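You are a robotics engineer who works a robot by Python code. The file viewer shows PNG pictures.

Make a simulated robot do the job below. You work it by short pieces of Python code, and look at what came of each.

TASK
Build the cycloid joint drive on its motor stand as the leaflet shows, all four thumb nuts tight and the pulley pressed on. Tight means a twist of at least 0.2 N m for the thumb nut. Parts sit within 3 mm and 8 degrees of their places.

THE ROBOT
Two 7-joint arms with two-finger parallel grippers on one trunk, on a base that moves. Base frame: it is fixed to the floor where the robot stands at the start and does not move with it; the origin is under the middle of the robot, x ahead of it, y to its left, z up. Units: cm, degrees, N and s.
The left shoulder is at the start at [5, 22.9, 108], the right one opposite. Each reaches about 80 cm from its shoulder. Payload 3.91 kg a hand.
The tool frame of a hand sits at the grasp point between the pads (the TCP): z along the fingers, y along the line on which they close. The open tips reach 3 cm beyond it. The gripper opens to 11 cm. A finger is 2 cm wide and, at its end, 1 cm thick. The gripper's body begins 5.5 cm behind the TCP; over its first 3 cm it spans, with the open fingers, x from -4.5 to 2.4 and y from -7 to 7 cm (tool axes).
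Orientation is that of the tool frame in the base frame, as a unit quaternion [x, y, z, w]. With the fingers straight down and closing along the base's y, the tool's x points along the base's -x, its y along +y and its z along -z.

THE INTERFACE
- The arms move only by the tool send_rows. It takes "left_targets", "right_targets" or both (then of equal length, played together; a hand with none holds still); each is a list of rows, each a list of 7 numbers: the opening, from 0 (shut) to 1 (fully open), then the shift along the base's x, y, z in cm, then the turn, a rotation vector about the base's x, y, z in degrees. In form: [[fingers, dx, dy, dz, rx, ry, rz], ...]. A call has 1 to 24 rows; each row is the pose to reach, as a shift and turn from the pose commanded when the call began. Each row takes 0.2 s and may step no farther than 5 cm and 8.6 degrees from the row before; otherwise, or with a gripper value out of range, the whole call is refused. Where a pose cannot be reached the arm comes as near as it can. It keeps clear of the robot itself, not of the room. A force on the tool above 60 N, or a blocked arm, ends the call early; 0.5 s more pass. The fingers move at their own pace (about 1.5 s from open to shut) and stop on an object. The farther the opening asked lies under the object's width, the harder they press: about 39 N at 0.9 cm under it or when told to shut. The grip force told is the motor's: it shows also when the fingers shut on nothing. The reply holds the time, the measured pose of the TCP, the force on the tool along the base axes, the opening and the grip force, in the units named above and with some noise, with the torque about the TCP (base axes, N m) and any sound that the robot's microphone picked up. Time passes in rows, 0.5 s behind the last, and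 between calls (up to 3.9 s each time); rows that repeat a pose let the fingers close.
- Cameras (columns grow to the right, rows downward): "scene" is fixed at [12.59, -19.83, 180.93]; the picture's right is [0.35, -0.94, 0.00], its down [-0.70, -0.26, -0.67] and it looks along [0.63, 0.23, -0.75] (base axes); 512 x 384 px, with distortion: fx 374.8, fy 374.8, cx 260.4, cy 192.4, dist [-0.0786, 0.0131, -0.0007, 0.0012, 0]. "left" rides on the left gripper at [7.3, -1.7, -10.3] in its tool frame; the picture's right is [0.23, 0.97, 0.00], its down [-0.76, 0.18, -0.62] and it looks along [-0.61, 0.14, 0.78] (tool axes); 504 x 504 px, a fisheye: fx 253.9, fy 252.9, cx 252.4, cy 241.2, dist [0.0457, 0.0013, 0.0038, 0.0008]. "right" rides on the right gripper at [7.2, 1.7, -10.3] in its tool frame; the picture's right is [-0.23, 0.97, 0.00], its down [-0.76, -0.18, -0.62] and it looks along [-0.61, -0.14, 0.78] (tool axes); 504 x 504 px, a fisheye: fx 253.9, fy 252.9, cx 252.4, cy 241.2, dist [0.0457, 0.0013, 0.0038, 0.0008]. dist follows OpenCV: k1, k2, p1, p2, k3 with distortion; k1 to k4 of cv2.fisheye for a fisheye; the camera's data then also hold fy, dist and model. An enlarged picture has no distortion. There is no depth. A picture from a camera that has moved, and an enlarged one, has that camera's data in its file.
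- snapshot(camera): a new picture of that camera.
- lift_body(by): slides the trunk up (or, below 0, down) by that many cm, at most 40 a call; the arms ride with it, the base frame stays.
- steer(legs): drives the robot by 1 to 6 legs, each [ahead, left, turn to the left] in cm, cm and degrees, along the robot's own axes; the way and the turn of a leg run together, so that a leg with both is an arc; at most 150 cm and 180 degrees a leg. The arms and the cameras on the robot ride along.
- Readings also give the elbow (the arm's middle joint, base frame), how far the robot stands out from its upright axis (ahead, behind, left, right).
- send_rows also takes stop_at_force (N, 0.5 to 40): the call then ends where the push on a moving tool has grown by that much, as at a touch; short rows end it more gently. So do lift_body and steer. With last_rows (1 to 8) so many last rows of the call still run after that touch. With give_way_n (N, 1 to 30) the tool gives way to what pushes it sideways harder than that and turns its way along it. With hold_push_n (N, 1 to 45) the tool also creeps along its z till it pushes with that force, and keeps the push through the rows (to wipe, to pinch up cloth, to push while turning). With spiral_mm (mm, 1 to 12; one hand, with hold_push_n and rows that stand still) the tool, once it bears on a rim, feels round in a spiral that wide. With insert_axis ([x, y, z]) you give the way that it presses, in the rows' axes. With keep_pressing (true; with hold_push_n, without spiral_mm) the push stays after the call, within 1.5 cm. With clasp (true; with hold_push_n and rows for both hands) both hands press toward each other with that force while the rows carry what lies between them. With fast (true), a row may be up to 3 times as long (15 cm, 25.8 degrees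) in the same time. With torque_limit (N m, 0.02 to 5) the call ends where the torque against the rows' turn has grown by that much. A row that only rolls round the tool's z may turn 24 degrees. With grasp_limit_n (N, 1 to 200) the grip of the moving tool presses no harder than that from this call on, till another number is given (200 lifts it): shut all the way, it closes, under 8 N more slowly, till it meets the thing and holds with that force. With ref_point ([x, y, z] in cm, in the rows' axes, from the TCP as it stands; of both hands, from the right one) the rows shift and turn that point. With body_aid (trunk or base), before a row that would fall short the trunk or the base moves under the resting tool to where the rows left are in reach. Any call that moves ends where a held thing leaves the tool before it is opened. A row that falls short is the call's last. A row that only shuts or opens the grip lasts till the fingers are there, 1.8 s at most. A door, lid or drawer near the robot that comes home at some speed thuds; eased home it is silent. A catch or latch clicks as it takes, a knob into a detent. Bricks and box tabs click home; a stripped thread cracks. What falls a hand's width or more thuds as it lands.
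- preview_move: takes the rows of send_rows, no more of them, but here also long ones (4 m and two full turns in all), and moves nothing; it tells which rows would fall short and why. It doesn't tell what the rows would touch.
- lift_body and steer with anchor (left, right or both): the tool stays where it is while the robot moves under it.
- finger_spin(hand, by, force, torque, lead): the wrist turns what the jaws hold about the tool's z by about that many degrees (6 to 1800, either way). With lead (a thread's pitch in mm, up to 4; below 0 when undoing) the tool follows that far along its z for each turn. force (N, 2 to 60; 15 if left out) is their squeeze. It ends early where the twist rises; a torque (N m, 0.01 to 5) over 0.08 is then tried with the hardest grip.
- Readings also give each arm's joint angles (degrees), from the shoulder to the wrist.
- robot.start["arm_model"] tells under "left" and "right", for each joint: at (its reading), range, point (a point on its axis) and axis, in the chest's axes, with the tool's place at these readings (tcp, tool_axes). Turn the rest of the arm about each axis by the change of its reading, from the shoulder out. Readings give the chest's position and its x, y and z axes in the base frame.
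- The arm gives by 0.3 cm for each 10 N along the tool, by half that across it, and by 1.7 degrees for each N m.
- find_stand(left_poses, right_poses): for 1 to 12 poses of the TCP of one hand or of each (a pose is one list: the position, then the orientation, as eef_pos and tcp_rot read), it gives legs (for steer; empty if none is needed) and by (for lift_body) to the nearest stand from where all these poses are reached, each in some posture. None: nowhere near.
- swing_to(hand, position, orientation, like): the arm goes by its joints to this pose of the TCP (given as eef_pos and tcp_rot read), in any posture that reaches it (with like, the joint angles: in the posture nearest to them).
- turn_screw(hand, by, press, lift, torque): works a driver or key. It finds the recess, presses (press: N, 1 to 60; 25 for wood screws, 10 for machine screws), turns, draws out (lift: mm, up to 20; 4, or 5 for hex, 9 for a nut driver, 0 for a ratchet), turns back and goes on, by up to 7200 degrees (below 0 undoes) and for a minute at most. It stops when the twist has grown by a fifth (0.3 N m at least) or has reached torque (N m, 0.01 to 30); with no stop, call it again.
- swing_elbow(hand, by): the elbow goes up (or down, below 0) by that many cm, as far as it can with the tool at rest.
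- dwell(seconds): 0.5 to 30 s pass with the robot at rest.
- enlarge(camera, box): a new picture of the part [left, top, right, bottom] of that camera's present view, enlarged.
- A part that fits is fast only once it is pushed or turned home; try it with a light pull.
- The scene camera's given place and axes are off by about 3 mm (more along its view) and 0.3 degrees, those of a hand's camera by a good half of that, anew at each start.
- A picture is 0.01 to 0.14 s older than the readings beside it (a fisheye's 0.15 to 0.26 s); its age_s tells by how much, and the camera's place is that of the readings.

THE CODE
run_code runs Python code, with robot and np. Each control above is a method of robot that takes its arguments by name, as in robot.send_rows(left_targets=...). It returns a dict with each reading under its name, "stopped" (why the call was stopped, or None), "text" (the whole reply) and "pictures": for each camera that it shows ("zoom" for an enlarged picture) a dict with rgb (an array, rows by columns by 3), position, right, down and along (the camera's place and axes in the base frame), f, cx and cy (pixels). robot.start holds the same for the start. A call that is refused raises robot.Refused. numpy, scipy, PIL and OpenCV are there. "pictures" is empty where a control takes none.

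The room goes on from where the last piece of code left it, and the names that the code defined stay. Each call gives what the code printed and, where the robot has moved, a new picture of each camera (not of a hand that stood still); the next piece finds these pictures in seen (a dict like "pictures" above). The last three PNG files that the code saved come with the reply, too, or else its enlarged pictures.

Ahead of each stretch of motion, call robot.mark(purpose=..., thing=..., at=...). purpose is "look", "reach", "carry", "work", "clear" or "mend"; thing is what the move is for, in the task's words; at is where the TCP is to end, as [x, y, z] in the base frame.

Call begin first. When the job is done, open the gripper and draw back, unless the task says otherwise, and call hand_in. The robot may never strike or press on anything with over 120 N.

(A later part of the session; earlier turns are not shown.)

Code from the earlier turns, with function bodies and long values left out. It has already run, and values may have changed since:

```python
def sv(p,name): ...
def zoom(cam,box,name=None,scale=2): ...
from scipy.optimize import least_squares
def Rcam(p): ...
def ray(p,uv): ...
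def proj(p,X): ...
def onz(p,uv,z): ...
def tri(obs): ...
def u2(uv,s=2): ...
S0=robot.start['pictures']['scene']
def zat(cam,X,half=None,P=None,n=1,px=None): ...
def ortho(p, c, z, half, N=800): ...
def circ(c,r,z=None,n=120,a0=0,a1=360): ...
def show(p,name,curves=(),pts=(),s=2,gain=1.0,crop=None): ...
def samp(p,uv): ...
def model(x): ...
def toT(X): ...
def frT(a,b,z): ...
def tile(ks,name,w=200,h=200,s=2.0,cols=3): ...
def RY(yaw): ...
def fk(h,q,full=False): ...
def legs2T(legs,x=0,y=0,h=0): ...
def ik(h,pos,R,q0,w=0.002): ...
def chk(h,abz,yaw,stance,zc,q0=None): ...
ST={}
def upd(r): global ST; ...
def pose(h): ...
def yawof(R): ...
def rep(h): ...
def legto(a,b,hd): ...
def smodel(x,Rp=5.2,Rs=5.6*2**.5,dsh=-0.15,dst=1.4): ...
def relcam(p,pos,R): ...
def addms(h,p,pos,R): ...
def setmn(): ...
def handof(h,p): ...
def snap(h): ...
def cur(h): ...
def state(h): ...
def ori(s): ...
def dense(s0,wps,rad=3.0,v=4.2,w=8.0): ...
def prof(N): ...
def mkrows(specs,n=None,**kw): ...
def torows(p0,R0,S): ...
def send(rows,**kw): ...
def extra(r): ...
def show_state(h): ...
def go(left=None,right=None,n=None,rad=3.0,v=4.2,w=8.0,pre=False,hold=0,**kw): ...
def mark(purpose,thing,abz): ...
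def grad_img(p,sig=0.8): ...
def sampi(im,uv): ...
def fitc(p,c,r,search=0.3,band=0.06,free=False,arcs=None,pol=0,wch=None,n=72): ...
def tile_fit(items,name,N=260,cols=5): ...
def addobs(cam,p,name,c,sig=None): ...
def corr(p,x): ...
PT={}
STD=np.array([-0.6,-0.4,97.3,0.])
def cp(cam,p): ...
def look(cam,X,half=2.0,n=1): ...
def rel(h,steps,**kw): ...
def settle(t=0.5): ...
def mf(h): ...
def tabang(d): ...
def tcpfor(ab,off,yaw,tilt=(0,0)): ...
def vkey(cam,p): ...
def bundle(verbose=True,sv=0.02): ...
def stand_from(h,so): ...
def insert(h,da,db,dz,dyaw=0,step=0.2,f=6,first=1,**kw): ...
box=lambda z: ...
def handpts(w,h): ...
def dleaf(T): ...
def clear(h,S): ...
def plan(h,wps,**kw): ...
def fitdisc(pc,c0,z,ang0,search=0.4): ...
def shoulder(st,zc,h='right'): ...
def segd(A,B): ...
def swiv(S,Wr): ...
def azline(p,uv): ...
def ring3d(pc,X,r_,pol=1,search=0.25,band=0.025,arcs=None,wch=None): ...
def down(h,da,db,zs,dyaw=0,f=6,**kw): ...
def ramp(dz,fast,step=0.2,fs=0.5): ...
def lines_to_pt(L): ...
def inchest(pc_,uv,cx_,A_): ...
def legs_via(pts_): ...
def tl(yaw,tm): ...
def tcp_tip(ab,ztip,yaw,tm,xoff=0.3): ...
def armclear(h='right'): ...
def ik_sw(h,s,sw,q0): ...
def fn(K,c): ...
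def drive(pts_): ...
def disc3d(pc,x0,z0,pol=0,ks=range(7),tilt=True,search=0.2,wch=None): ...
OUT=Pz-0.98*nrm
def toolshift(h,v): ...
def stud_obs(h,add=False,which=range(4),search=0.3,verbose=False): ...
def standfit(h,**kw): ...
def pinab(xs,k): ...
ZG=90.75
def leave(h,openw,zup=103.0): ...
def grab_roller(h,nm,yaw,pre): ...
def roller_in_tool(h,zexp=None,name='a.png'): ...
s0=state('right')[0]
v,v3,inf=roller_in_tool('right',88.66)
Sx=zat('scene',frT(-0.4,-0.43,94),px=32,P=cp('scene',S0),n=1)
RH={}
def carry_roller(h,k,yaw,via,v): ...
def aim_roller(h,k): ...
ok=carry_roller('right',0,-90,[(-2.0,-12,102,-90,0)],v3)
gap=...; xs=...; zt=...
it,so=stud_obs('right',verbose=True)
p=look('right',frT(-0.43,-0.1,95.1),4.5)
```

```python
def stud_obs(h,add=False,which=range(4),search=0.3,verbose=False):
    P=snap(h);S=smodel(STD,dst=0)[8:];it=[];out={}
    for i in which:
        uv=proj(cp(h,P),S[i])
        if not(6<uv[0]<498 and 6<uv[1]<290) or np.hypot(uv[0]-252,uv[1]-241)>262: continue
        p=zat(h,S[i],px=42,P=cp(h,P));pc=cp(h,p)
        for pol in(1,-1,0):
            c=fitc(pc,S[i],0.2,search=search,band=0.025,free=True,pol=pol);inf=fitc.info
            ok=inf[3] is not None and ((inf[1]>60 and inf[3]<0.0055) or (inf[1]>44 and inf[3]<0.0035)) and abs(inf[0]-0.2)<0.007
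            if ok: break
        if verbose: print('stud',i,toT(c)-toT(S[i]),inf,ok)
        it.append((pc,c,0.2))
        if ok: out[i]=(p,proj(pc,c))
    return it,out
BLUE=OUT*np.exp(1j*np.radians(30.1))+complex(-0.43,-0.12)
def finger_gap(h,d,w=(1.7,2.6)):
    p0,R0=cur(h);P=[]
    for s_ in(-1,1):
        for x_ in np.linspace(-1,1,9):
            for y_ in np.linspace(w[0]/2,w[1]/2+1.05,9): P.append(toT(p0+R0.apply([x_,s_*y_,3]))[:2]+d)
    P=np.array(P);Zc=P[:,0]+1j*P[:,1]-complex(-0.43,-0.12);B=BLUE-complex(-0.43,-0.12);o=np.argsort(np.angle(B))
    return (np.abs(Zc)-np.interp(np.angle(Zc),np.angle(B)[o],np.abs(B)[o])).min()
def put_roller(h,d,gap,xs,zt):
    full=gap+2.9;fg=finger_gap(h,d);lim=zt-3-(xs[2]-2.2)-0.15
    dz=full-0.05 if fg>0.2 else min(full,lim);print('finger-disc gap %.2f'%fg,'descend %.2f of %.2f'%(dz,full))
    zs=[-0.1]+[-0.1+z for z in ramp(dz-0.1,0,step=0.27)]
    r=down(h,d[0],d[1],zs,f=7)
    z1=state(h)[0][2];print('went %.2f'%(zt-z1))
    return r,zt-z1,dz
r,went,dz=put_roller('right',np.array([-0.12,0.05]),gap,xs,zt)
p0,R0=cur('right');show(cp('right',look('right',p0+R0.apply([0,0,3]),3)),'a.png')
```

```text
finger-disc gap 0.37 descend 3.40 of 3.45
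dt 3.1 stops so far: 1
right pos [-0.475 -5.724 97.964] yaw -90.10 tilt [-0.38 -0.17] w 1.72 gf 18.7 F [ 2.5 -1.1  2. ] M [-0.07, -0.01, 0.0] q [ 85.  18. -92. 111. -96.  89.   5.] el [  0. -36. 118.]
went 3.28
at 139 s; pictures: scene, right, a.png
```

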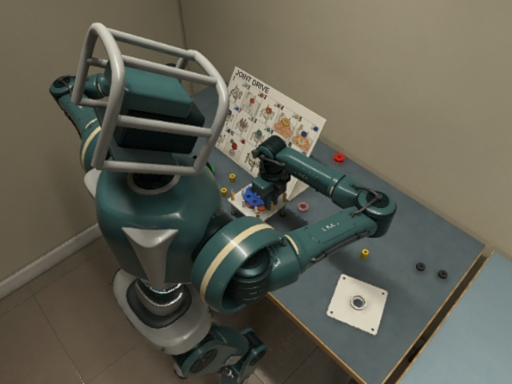

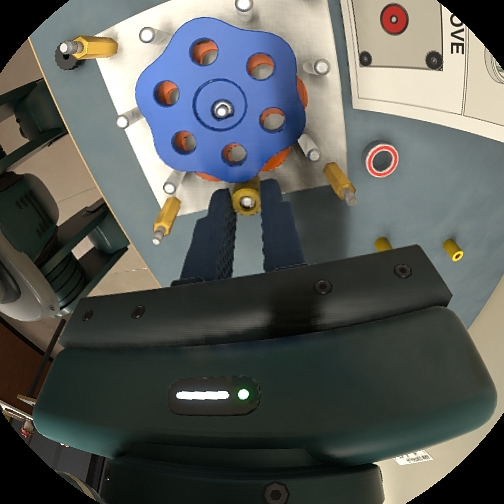

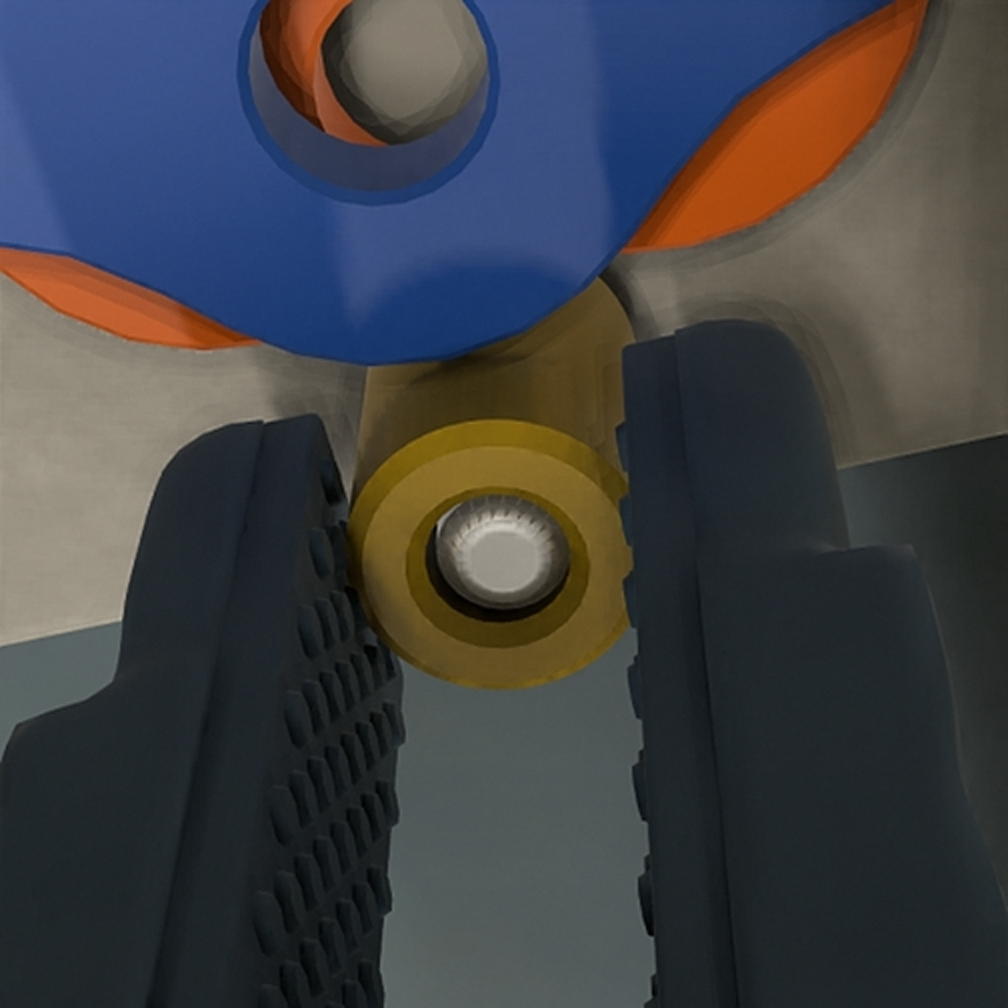

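```python
def release(h,w,thing):
    s0=state(h)[0];mark("clear",thing,(s0[0],s0[1],102));return rel(h,[(w,0,0,0)])
def cycle(h,nm,k,yaw,out_via,in_via,pickyaw=None):
    pickyaw=yaw if pickyaw is None else pickyaw
    if not grab_roller(h,nm,pickyaw,out_via): return None
    v,v3,inf=roller_in_tool(h,88.75,name='b.png')
    if inf[1]<55 or abs(v[1])>0.45 or abs(v[0])>0.6: print('check grasp');return None
    if not carry_roller(h,k,yaw,in_via,v): return None
    return aim_roller(h,k)
release('right',2.6,"roller")
A_=cycle('right','r6',1,-70,[leave('right',2.6,102.5),(9,-15.5,101,-78,3.3)],[(6,-9.5,104.5,-70,0)])
```

```text
dt 0.6 stops so far: 1
right pos [-0.592 -5.715 97.946] yaw -90.03 tilt [-0.39 -0.19] w 2.64 gf 0.2 F [-0.1 -0.9 -0.1] M [-0.03, 0.01, 0.02] q [ 84.  18. -92. 111. -96.  88.   5.] el [  0. -36. 118.]
clear leaflet 6.7 stand [0.  0.9 1.7 2.8 5.8 8.8 9.4 7.5 6.  5.3]
N 10 every row is in reach
>> right joints allow a turn about the tool's z of: [240.0, -120.0] | stops so far: 1
right pos [ 12.87  -20.03   90.749] yaw -70.26 tilt [0.21 0.45] w 3.27 gf 0.1 F [-0.1  0.  -0.4] M [0.0, 0.01, 0.0] q [ 78.  35. -95.  91. -99.  79. -51.] el [ -4. -44. 116.]
roller in tool [ 0.196 -0.08   2.001] by radius [ 0.112 -0.104  2.148] (0.415, 72, 72, 0.001)
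dt 1.2 stops so far: 1
right pos [ 12.859 -20.016  90.749] yaw -70.25 tilt [0.21 0.42] w 1.71 gf 18.8 F [-0.2  0.   1.2] M [0.0, -0.02, 0.01] q [ 78.  35. -95.  91. -99.  79. -51.] el [ -4. -44. 116.]
leaflet 7.0 roller bottom over stand [98.9 97.8 96.7]
N 10 every row is in reach
>> right joints allow a turn about the tool's z of: [190.0, -150.0] | stops so far: 1
right pos [  3.835  -3.866 101.382] yaw -69.83 tilt [ 0.12 -0.34] w 1.71 gf 18.5 F [-0.4 -0.6  0.2] M [-0.05, 0.02, -0.01] q [ 88.  14. -89. 101. -92.  91. -22.] el [  0. -34. 120.]
stand [-0.467 -0.403 97.395  0.115] studs [0, 2] res 0.03
roller in tool [-0.002  0.015  2.001] by radius [0.049 0.029 1.914] (0.423, 72, 72, 0.001)
offset [-0.287  0.206] gap 0.72
at 146 s; pictures: scene, right, b.png, a.png
```

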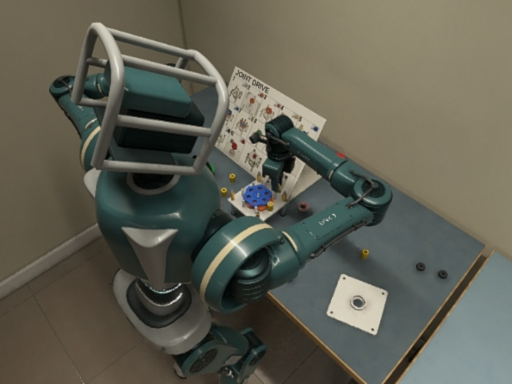

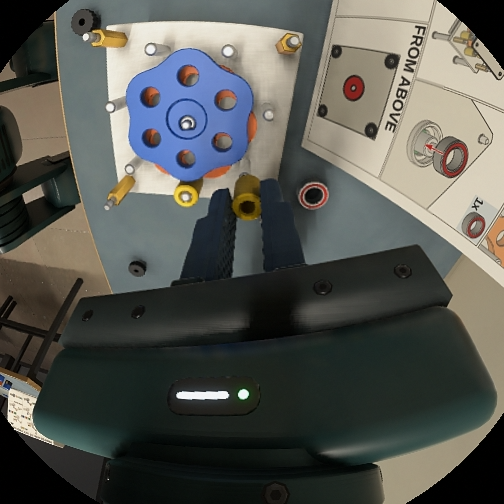

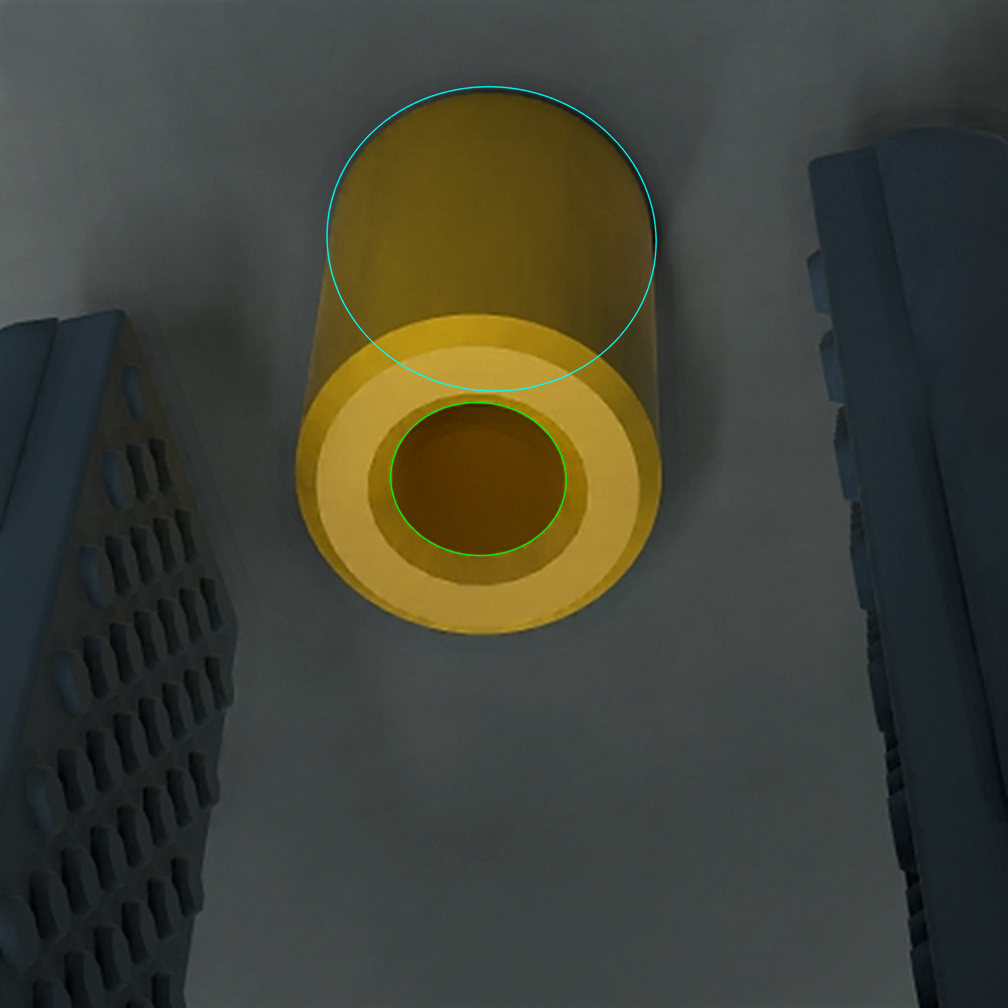

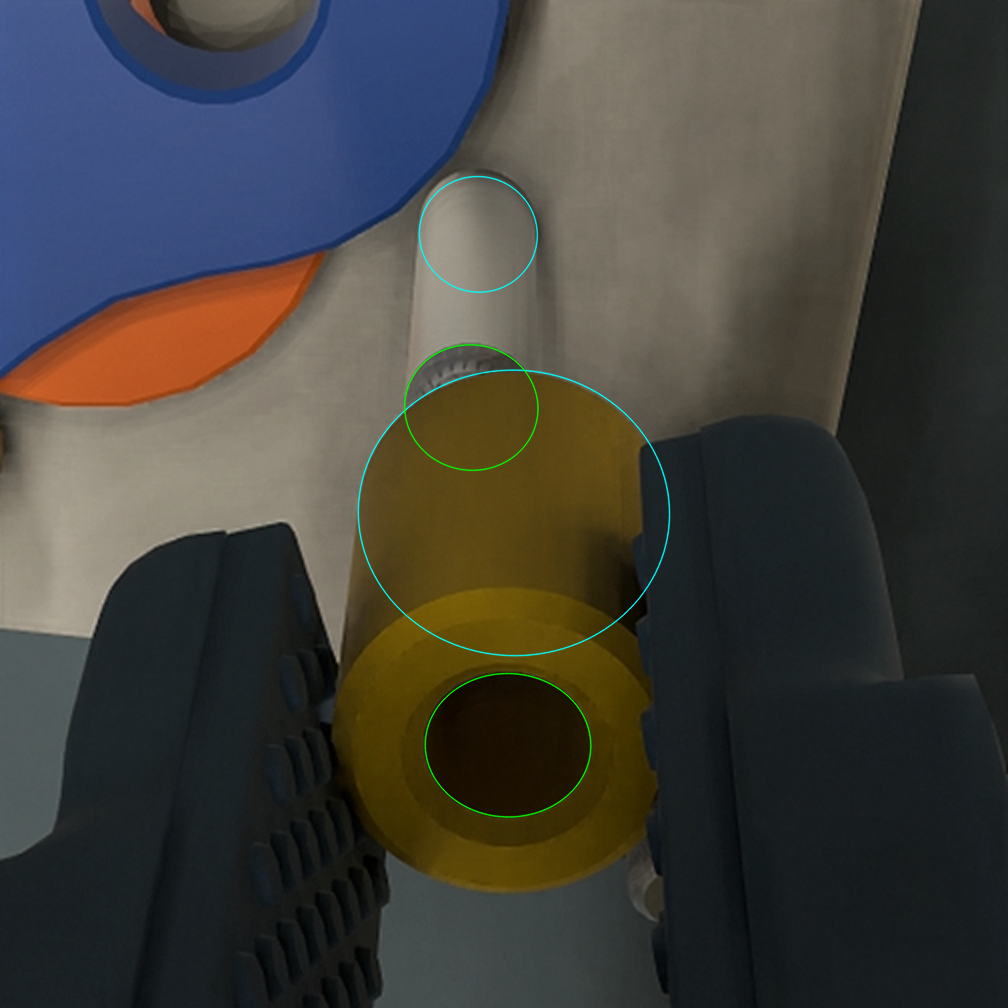

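```python
d,gap,xs,zt=A_
r,went,dz=put_roller('right',d+[0.008,-0.024],gap+0.04,xs,zt)
p0,R0=cur('right');show(cp('right',look('right',p0+R0.apply([0,0,3]),3)),'a.png')
```

```text
finger-disc gap -0.28 descend 3.04 of 3.66
dt 2.7 stops so far: 1
right pos [ 3.571 -3.696 98.457] yaw -69.67 tilt [ 0.27 -0.57] w 1.71 gf 17.9 F [0.7 4.  1.4] M [0.07, -0.08, 0.0] q [ 85.  14. -91. 101. -96.  88. -22.] el [  1. -34. 118.]
went 2.93
at 149 s; pictures: scene, right, a.png
```

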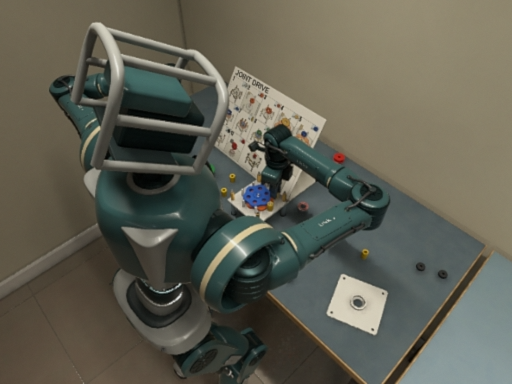

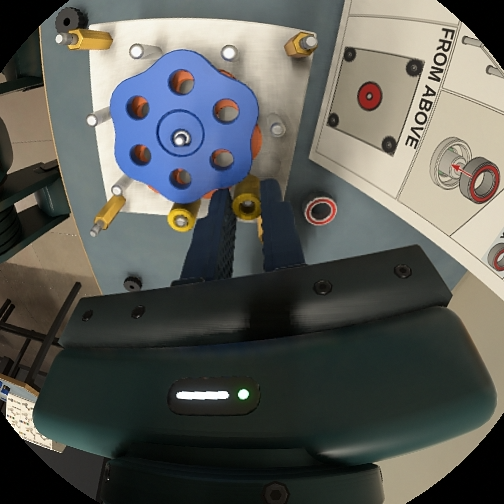

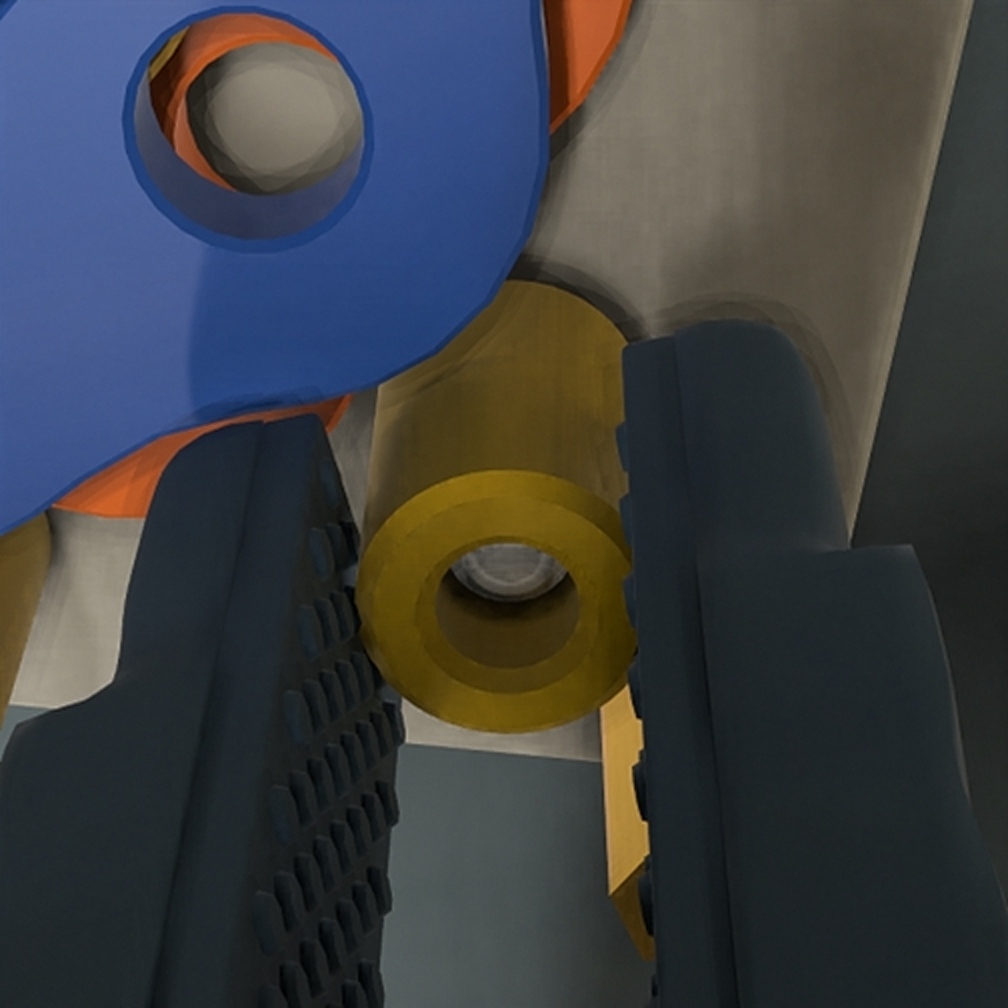

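```python
release('right',2.6,"roller")
p0,R0=cur('right');show(cp('right',look('right',p0+R0.apply([0,0,3]),3)),'c.png')
A_=cycle('right','r5',2,-70,[leave('right',2.6,102.8),(13,-16,101.5,-70,3.3)],[(13,-14,103,-70,0),(5.5,-3,105,-70,0)])
```

```text
dt 1.0 stops so far: 1
right pos [ 3.58  -3.689 98.435] yaw -69.68 tilt [ 0.28 -0.58] w 2.58 gf 0.2 F [-0.5 -0.6  0.8] M [0.05, 0.02, 0.0] q [ 85.  14. -91. 101. -96.  88. -22.] el [  1. -34. 119.]
clear leaflet 5.6 stand [ 0.   1.3  2.1  2.6  5.7  9.2 12.5 14.  15.7 16.5 15.9 15.7]
N 12 every row is in reach
>> right joints allow a turn about the tool's z of: [250.0, -90.0] | stops so far: 1
right pos [ 23.777 -23.045  90.713] yaw -70.22 tilt [-0.45  0.46] w 3.32 gf 0.1 F [0.2 0.3 0.3] M [-0.01, 0.0, 0.0] q [ 78.  23. -91.  57. -96.  80. -74.] el [ -1. -39. 115.]
roller in tool [0.043 0.039 1.963] by radius [0.11  0.057 1.847] (0.424, 72, 72, 0.0012)
dt 1.1 stops so far: 1
right pos [ 23.715 -22.904  90.684] yaw -70.21 tilt [-0.46  0.55] w 1.67 gf 18.3 F [ 0.3 -0.3  0.5] M [0.01, -0.01, 0.01] q [ 78.  23. -91.  57. -96.  80. -74.] el [ -1. -39. 115.]
leaflet 5.5 roller bottom over stand [100.1  99.3  97.8  96.7]
N 13 every row is in reach
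>> right joints allow a turn about the tool's z of: [190.0, -140.0] | stops so far: 1
right pos [  4.705   0.557 101.177] yaw -69.73 tilt [ 0.16 -0.35] w 1.67 gf 18.2 F [ 0.5  0.7 -0.6] M [-0.04, 0.01, -0.02] q [ 88.   6. -89.  91. -93.  90. -24.] el [  1. -29. 120.]
stand [-0.445 -0.477 97.211  0.186] studs [0, 1, 2, 3] res 0.18
roller in tool [0.099 0.016 1.963] by radius [0.099 0.016 1.963] (0.42, 72, 72, 0.0016)
offset [-0.095  0.046] gap 0.74
at 157 s; pictures: scene, right, c.png, b.png, a.png
```

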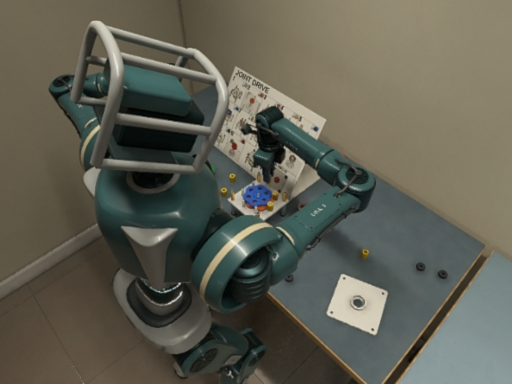

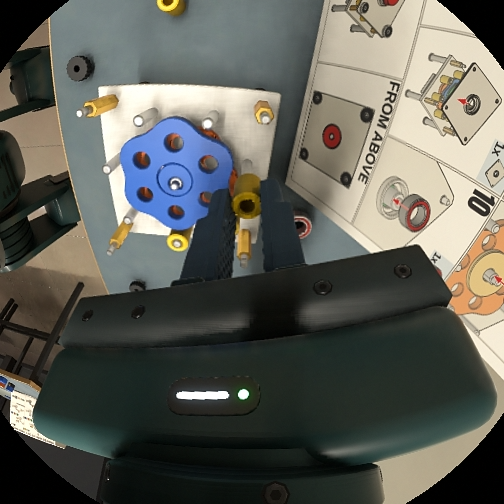

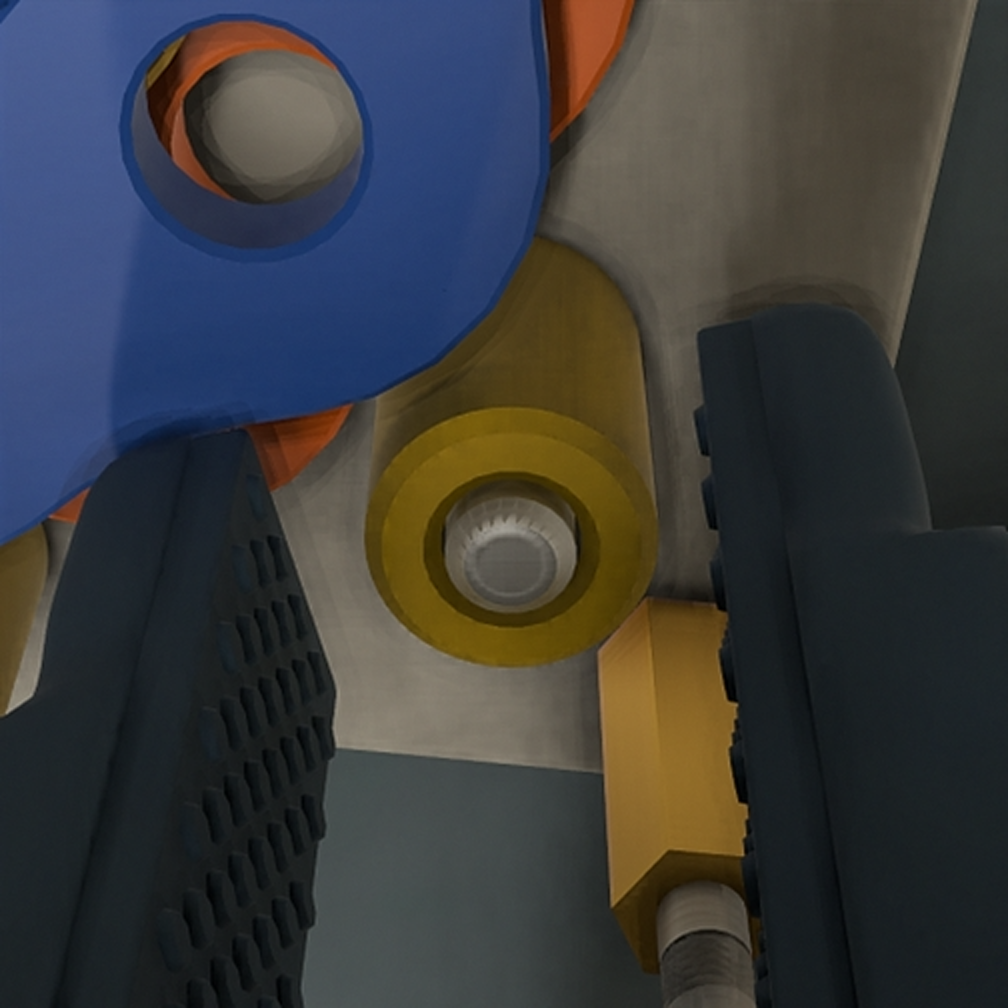

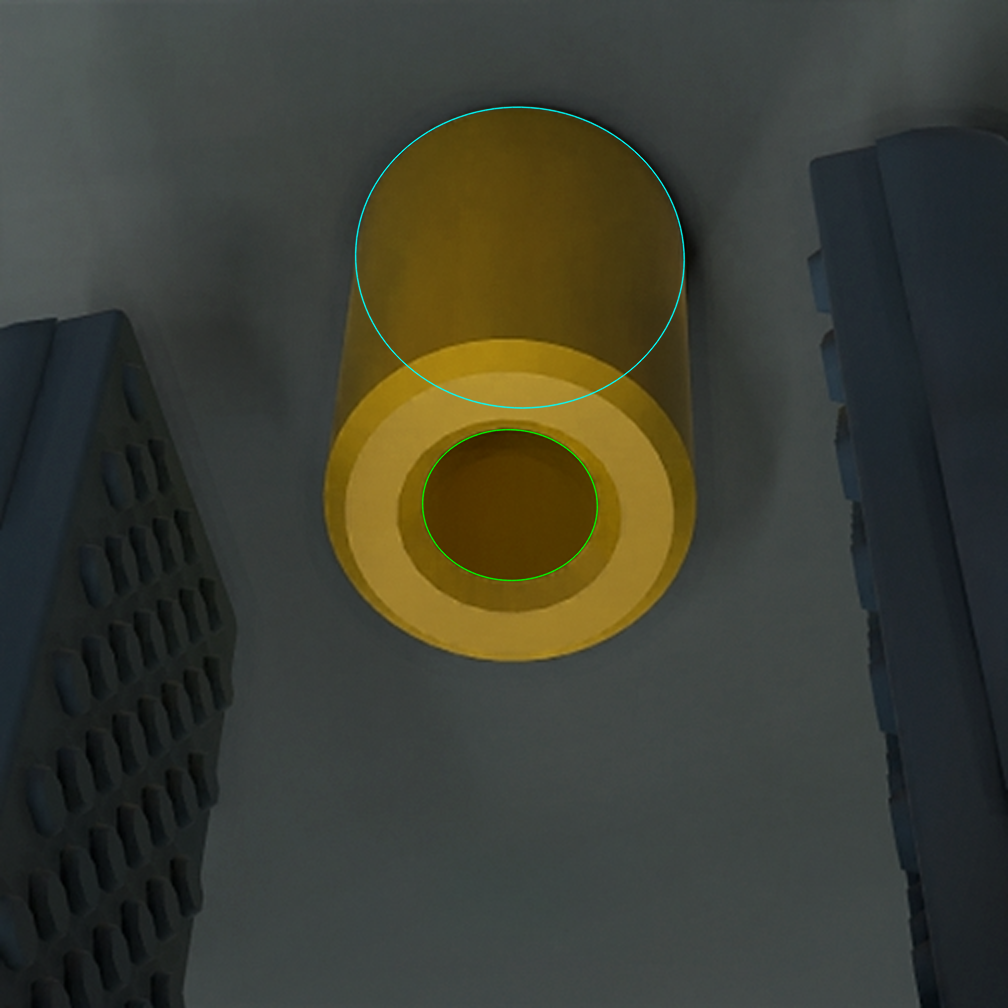

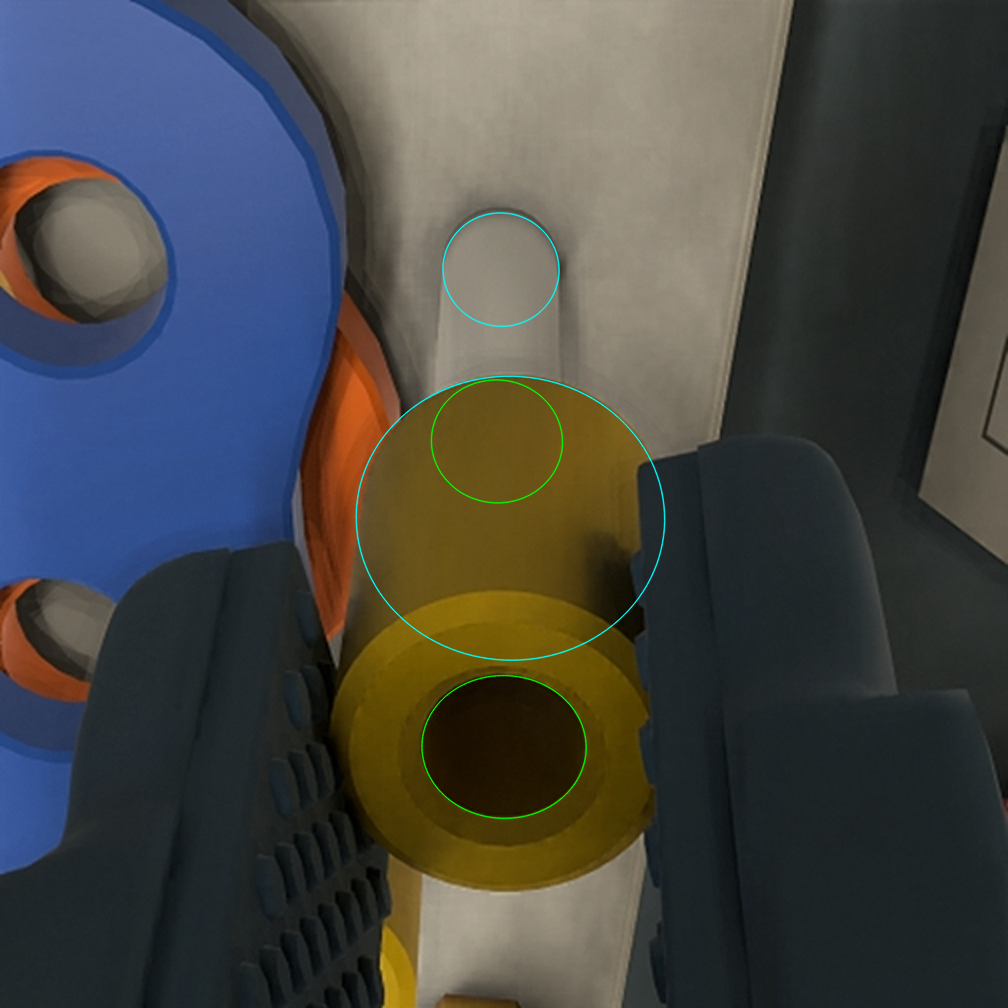

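```python
def finish(h,A_):
    d,gap,xs,zt=A_
    r,went,dz=put_roller(h,d,gap,xs,zt)
    F=np.array(ST[h+'_force'])
    if r['stopped'] and went<dz-0.35 or np.linalg.norm(F)>9:
        p0,R0=cur(h);show(cp(h,look(h,p0+R0.apply([0,0,3]),3)),'a.png');return False
    release(h,2.6,"roller")
    p0,R0=cur(h);show(cp(h,look(h,p0+R0.apply([0,0,3]),3)),'c.png',s=1.2);return True
if finish('right',A_):
    A_=cycle('right','r7',6,-100,[leave('right',2.6,102.8),(8.5,-21,101.5,-85,3.3)],[(4,-20,102,-96,0),(-3.3,-7.5,105,-100,0)],pickyaw=-90)
```

```text
finger-disc gap -1.72 descend 3.02 of 3.64
dt 2.8 stops so far: 1
right pos [ 4.646  0.658 98.353] yaw -69.76 tilt [ 0.1  -0.28] w 1.67 gf 18.3 F [-2.   0.7  0.1] M [0.03, 0.01, 0.01] q [ 85.   6. -92.  91. -95.  88. -24.] el [  1. -29. 118.]
went 2.83
dt 0.6 stops so far: 1
right pos [ 4.652  0.66  98.345] yaw -69.78 tilt [ 0.09 -0.27] w 2.59 gf 0.0 F [-0.3  0.5 -0.2] M [0.01, -0.01, 0.02] q [ 85.   6. -92.  91. -95.  88. -24.] el [  1. -29. 118.]
clear leaflet 7.3 stand [ 0.   1.2  2.2  2.   2.6  5.9  9.6 13.2 14.  15.1 17.  18.  17.5 17.3]
N 14 every row is in reach
>> right joints allow a turn about the tool's z of: [220.0, -120.0] | stops so far: 1
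right pos [ 11.164 -33.6    90.725] yaw -90.05 tilt [-0.   -0.22] w 3.3 gf 0.0 F [-0.5  0.1 -0.1] M [0.0, -0.01, 0.02] q [ 77.  55. -94.  98. -99.  77. -45.] el [-11. -53. 117.]
roller in tool [ 0.128 -0.07   1.975] by radius [ 0.144 -0.066  1.946] (0.421, 72, 72, 0.001)
dt 1.2 stops so far: 1
right pos [ 11.155 -33.573  90.715] yaw -90.03 tilt [-0.   -0.24] w 1.71 gf 18.4 F [ 0.2 -0.4 -0.5] M [0.0, 0.01, -0.03] q [ 77.  55. -94.  98. -99.  77. -45.] el [-11. -53. 117.]
leaflet 14.6 roller bottom over stand [99.3 97.9 96.7]
N 13 every row is in reach
>> right joints allow a turn about the tool's z of: [150.0, -190.0] | stops so far: 1
right pos [ -4.549  -3.912 101.372] yaw -100.15 tilt [-0.13  0.09] w 1.71 gf 18.8 F [-0.   0.3  0.1] M [0.0, -0.03, -0.01] q [ 88.  14. -90. 116. -91.  91.  24.] el [  1. -33. 120.]
stand [-0.51  -0.439 97.332  0.191] studs [0, 1, 3] res 0.13
roller in tool [ 0.112 -0.027  1.975] by radius [0.21  0.001 1.803] (0.426, 39, 72, 0.0071)
offset [-0.     0.123] gap 0.81
at 169 s; pictures: scene, right, c.png, b.png, a.png
```

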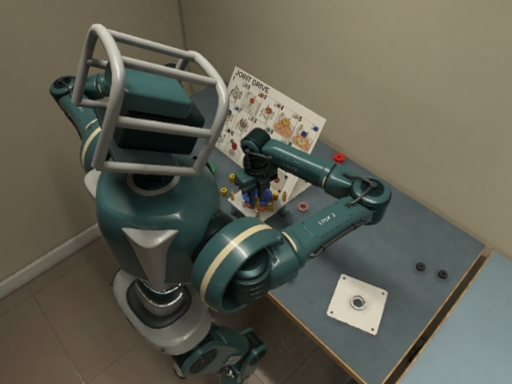

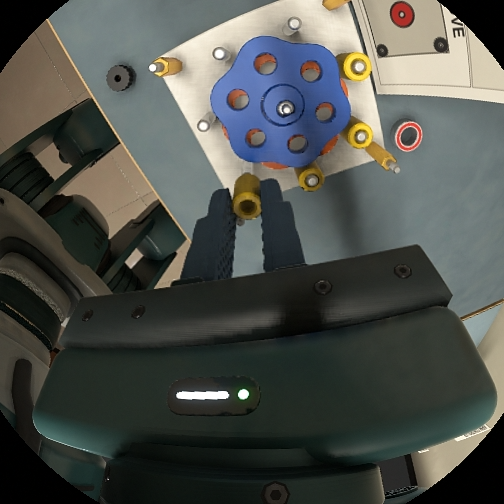

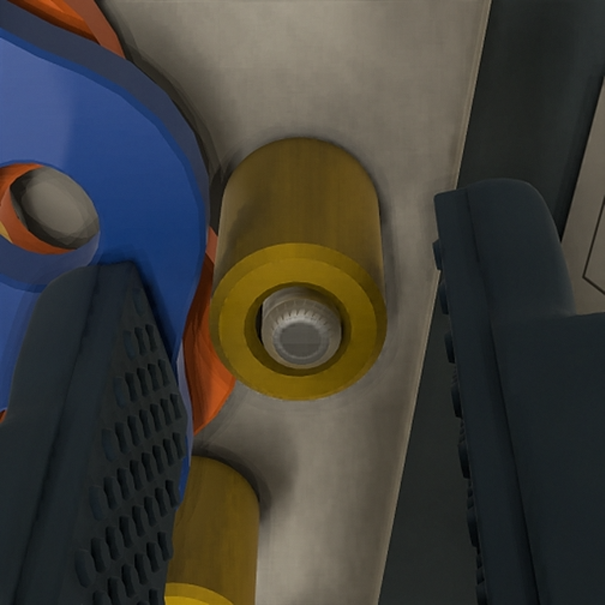

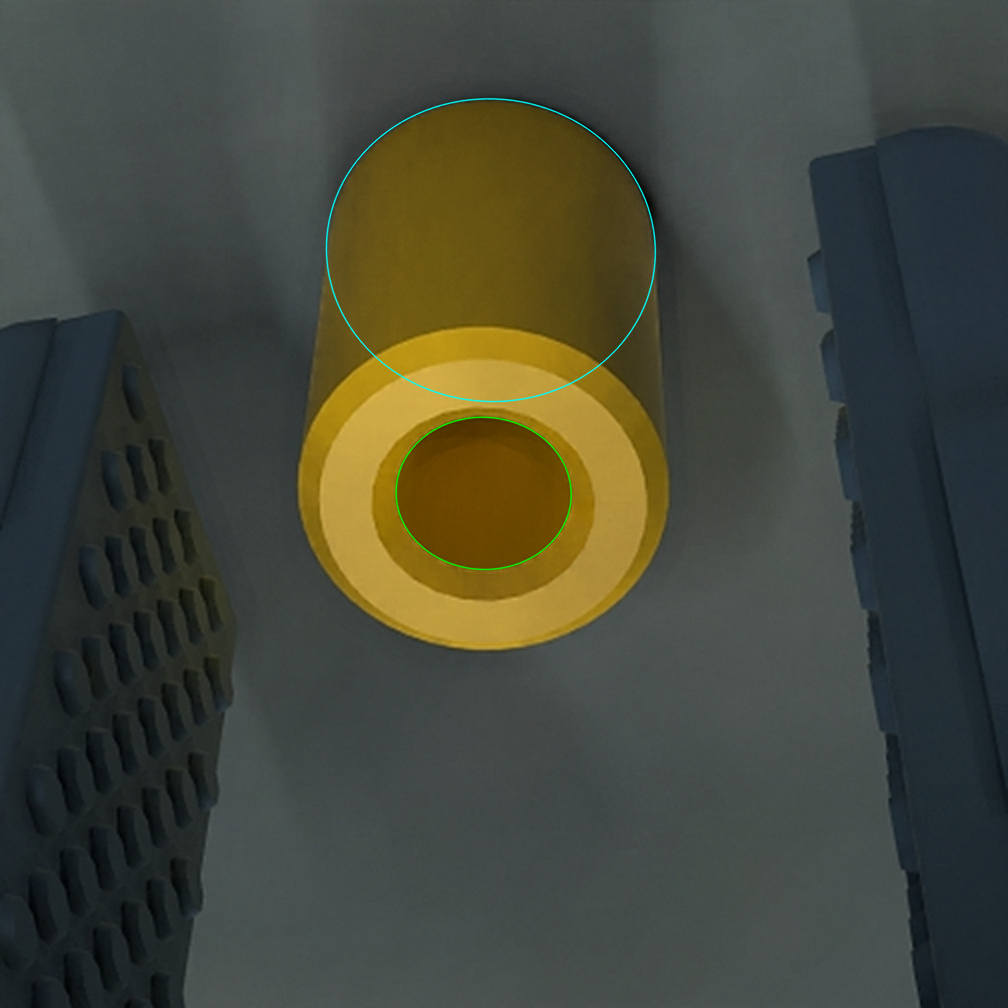

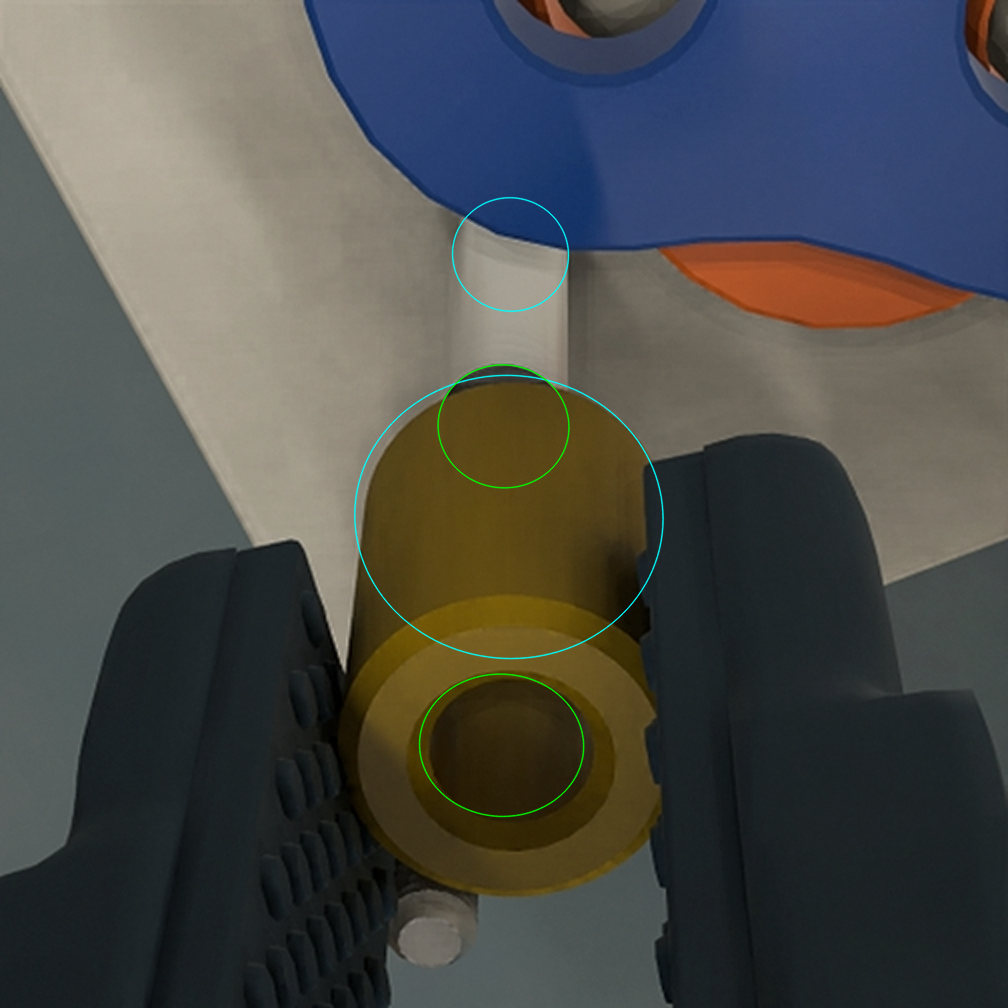

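```python
A_=(np.array([-0.045,0.15]),)+A_[1:]
if finish('right',A_):
    ab=toT(PT['r1'])
    WR=[leave('right',2.6,103),(-2.3,-36,103,-110,5.0)]
    WL=[(ab[0]-1,ab[1]+2,100,45,3.3),(ab[0],ab[1],95.5,45,3.3),(ab[0],ab[1],ZG,45,3.3)]
    out,N=mkrows({'left':WL,'right':WR});print(np.round(clear('left',out['left'][2]).T[:2],1));print(np.round(out['left'][2][:,1]-out['right'][2][:,1]))
    r=go(left=WL,right=WR,pre=True)
    if 'every row' in r['text']:
        mark("reach","roller",WL[-1]);r=go(left=WL,right=WR,hold=1)
        v,v3,inf=roller_in_tool('left',88.75,name='b.png')
```

```text
finger-disc gap -0.41 descend 3.10 of 3.71
dt 2.9 stops so far: 1
right pos [-4.599 -3.75  98.226] yaw -100.22 tilt [-0.22  0.16] w 1.71 gf 18.3 F [0.9 0.2 0.3] M [0.04, 0.0, -0.01] q [ 85.  13. -93. 115. -96.  88.  24.] el [  1. -33. 118.]
went 3.16
dt 0.5 stops so far: 1
right pos [-4.618 -3.749 98.235] yaw -100.22 tilt [-0.22  0.13] w 2.6 gf 0.1 F [0.1 0.3 1.3] M [0.01, -0.01, 0.0] q [ 85.  13. -93. 115. -96.  88.  24.] el [  1. -33. 118.]
[[19.9 18.9 17.3 15.5 13.7 11.9 10.1  8.4  6.9  5.7  5.   4.6]
 [20.4 19.2 17.4 15.3 13.3 11.2  9.1  7.3  5.1  4.   3.3  2.6]]
[32. 31. 32. 34. 36. 38. 40. 43. 46. 49. 51. 52.]
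N 12 every row is in reach
>> left joints allow a turn about the tool's z of: [100.0, -240.0] | right joints allow a turn about the tool's z of: [180.0, -150.0] | stops so far: 1
left pos [ 2.885 16.333 90.63 ] yaw 44.85 tilt [-0.01  0.3 ] w 3.24 gf 0.1 F [-0.2 -0.5 -0.1] M [0.01, 0.0, 0.0] q [  92.   52. -115.  116.  -99.   69.  -71.] el [-11.  41. 121.]
right pos [ -2.169 -36.039 102.938] yaw -109.97 tilt [0.19 0.1 ] w 5.01 gf 0.1 F [-0.2  1.1  0.2] M [0.03, 0.0, 0.04] q [ 86.  79. -84. 131. -89.  92. -17.] el [-22. -59. 121.]
roller in tool [ 0.147 -0.322  1.879] by radius [ 0.13  -0.318  1.908] (0.419, 72, 72, 0.0011)
at 176 s; pictures: scene, right, left, c.png, b.png
```

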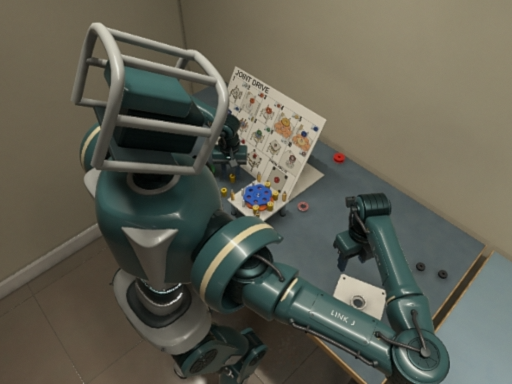

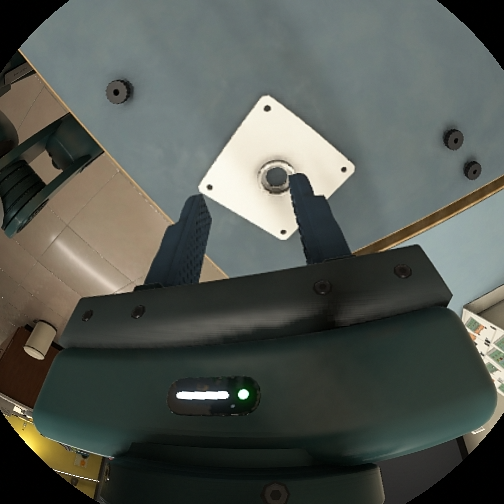

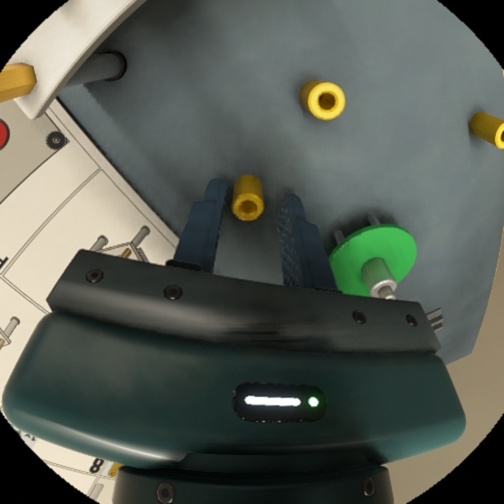

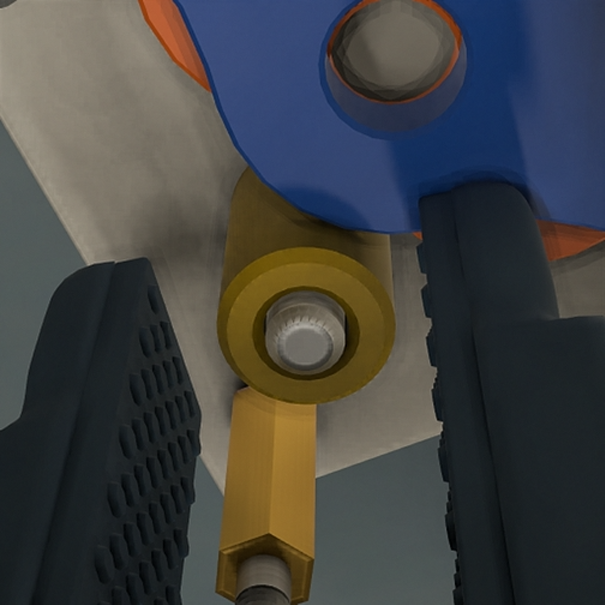

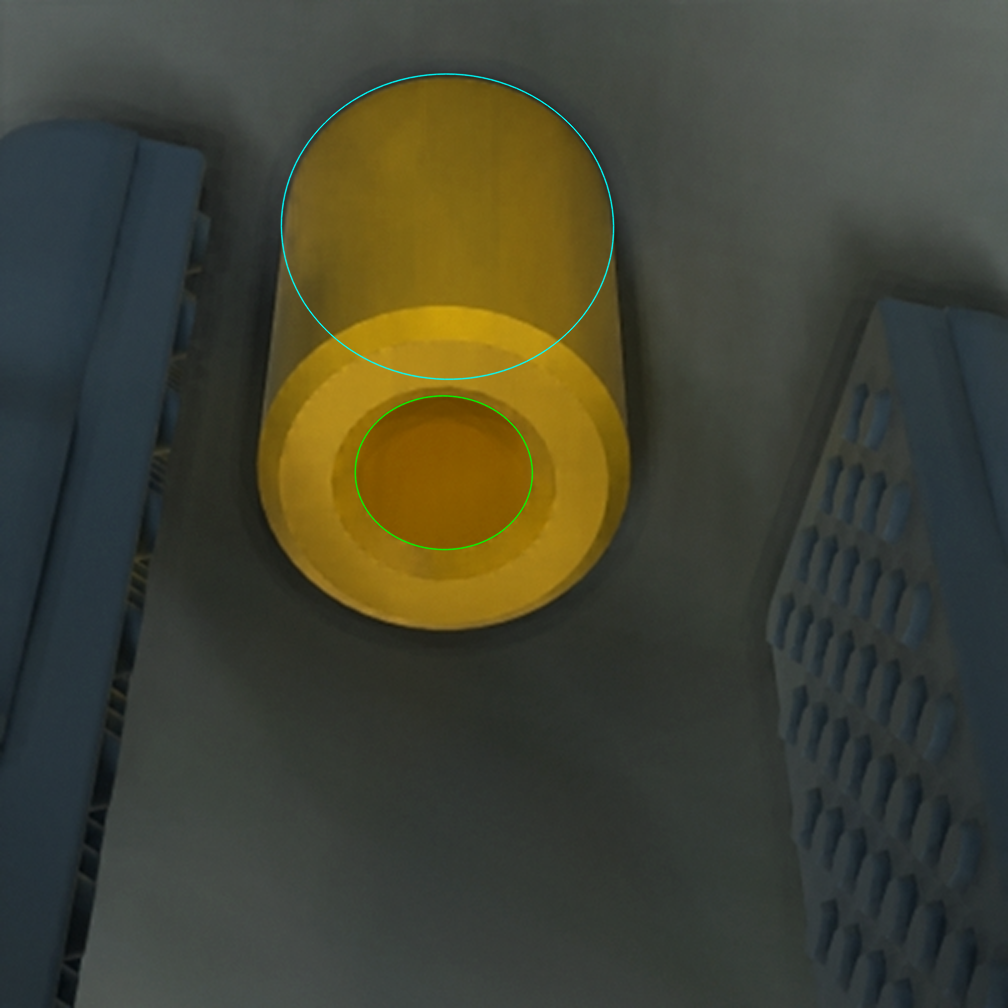

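```python
Lg2=look('left',frT(-2,25.5,87.8),4.6);show(cp('left',Lg2),'c.png')
p=look('left',PT['r2'],1.5);c=fitc(cp('left',p),np.r_[PT['r2'][:2],88.75],0.42,search=0.5,band=0.03,free=True,pol=-1);print('r2',toT(c),toT(PT['r2']),fitc.info);PT['r2']=c
def carry_roller(h,k,yaw,via,v):
    d=toolshift(h,[0,v[1],0])
    r=rel(h,[(2.9,d[0],d[1],0),(0,d[0],d[1],0)] if abs(v[1])>0.15 else [(0,0,0,0)],grasp_limit_n=20)
    if not 1.45<ST[h+'_width']<1.9: print('bad grip');return False
    off=np.array([v[0],0,v[2]]);t=tcpfor(pinab(STD,k),off,yaw);s0=state(h)[0]
    zh=95.98+0.7+2.67+off[2]
    W=[(s0[0],s0[1],97.5,s0[3],0)]+via+[(t[0],t[1],zh+1.8,yaw,0),(t[0],t[1],zh,yaw,0)]
    out,N=mkrows({h:W});S=out[h][2];m=clear(h,S)
    q=np.abs(S[:,:2]-STD[:2]).max(1);print('leaflet %.1f'%m[:,0].min(),'roller bottom over stand',np.round(S[q<7.9,2]-off[2]-2.67,1))
    r=go(**{h:W},pre=True)
    if 'every row' not in r['text'] or m[:,0].min()<1.5: return False
    mark("carry","roller",(t[0],t[1],98.4));r=go(**{h:W});settle();RH[h]=off
    return not r['stopped']
if carry_roller('left',3,45,[(2.3,9,104,45,0)],v): A_=aim_roller('left',3)
```

```text
r2 [-3.224 13.    88.75 ] [-3.311 13.325 88.66 ] (0.418, 72, 72, 0.001)
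dt 1.1 stops so far: 1
left pos [ 3.036 16.202 90.685] yaw 44.76 tilt [0.07 0.21] w 1.7 gf 16.9 F [-0.8 -0.4  0.1] M [0.0, 0.01, 0.05] q [  92.   52. -114.  115.  -99.   69.  -71.] el [-11.  40. 121.]
leaflet 6.4 roller bottom over stand [98.2 96.7]
N 7 every row is in reach
>> left joints allow a turn about the tool's z of: [110.0, -240.0] | stops so far: 1
left pos [  1.93    4.386 101.326] yaw 45.22 tilt [-0.02 -0.25] w 1.7 gf 16.5 F [-0.4  0.3  0.1] M [-0.01, 0.05, 0.02] q [ 102.   34. -105.  117.  -85.   78.  -54.] el [ -5.  33. 127.]
stand [-0.485 -0.56  97.227  0.222] studs [1, 3] res 0.11
roller in tool [ 0.112 -0.023  1.88 ] by radius [ 0.112 -0.023  1.88 ] (0.42, 72, 72, 0.0009)
offset [-0.157 -0.101] gap 0.72
at 179 s; pictures: scene, left, c.png, a.png
```

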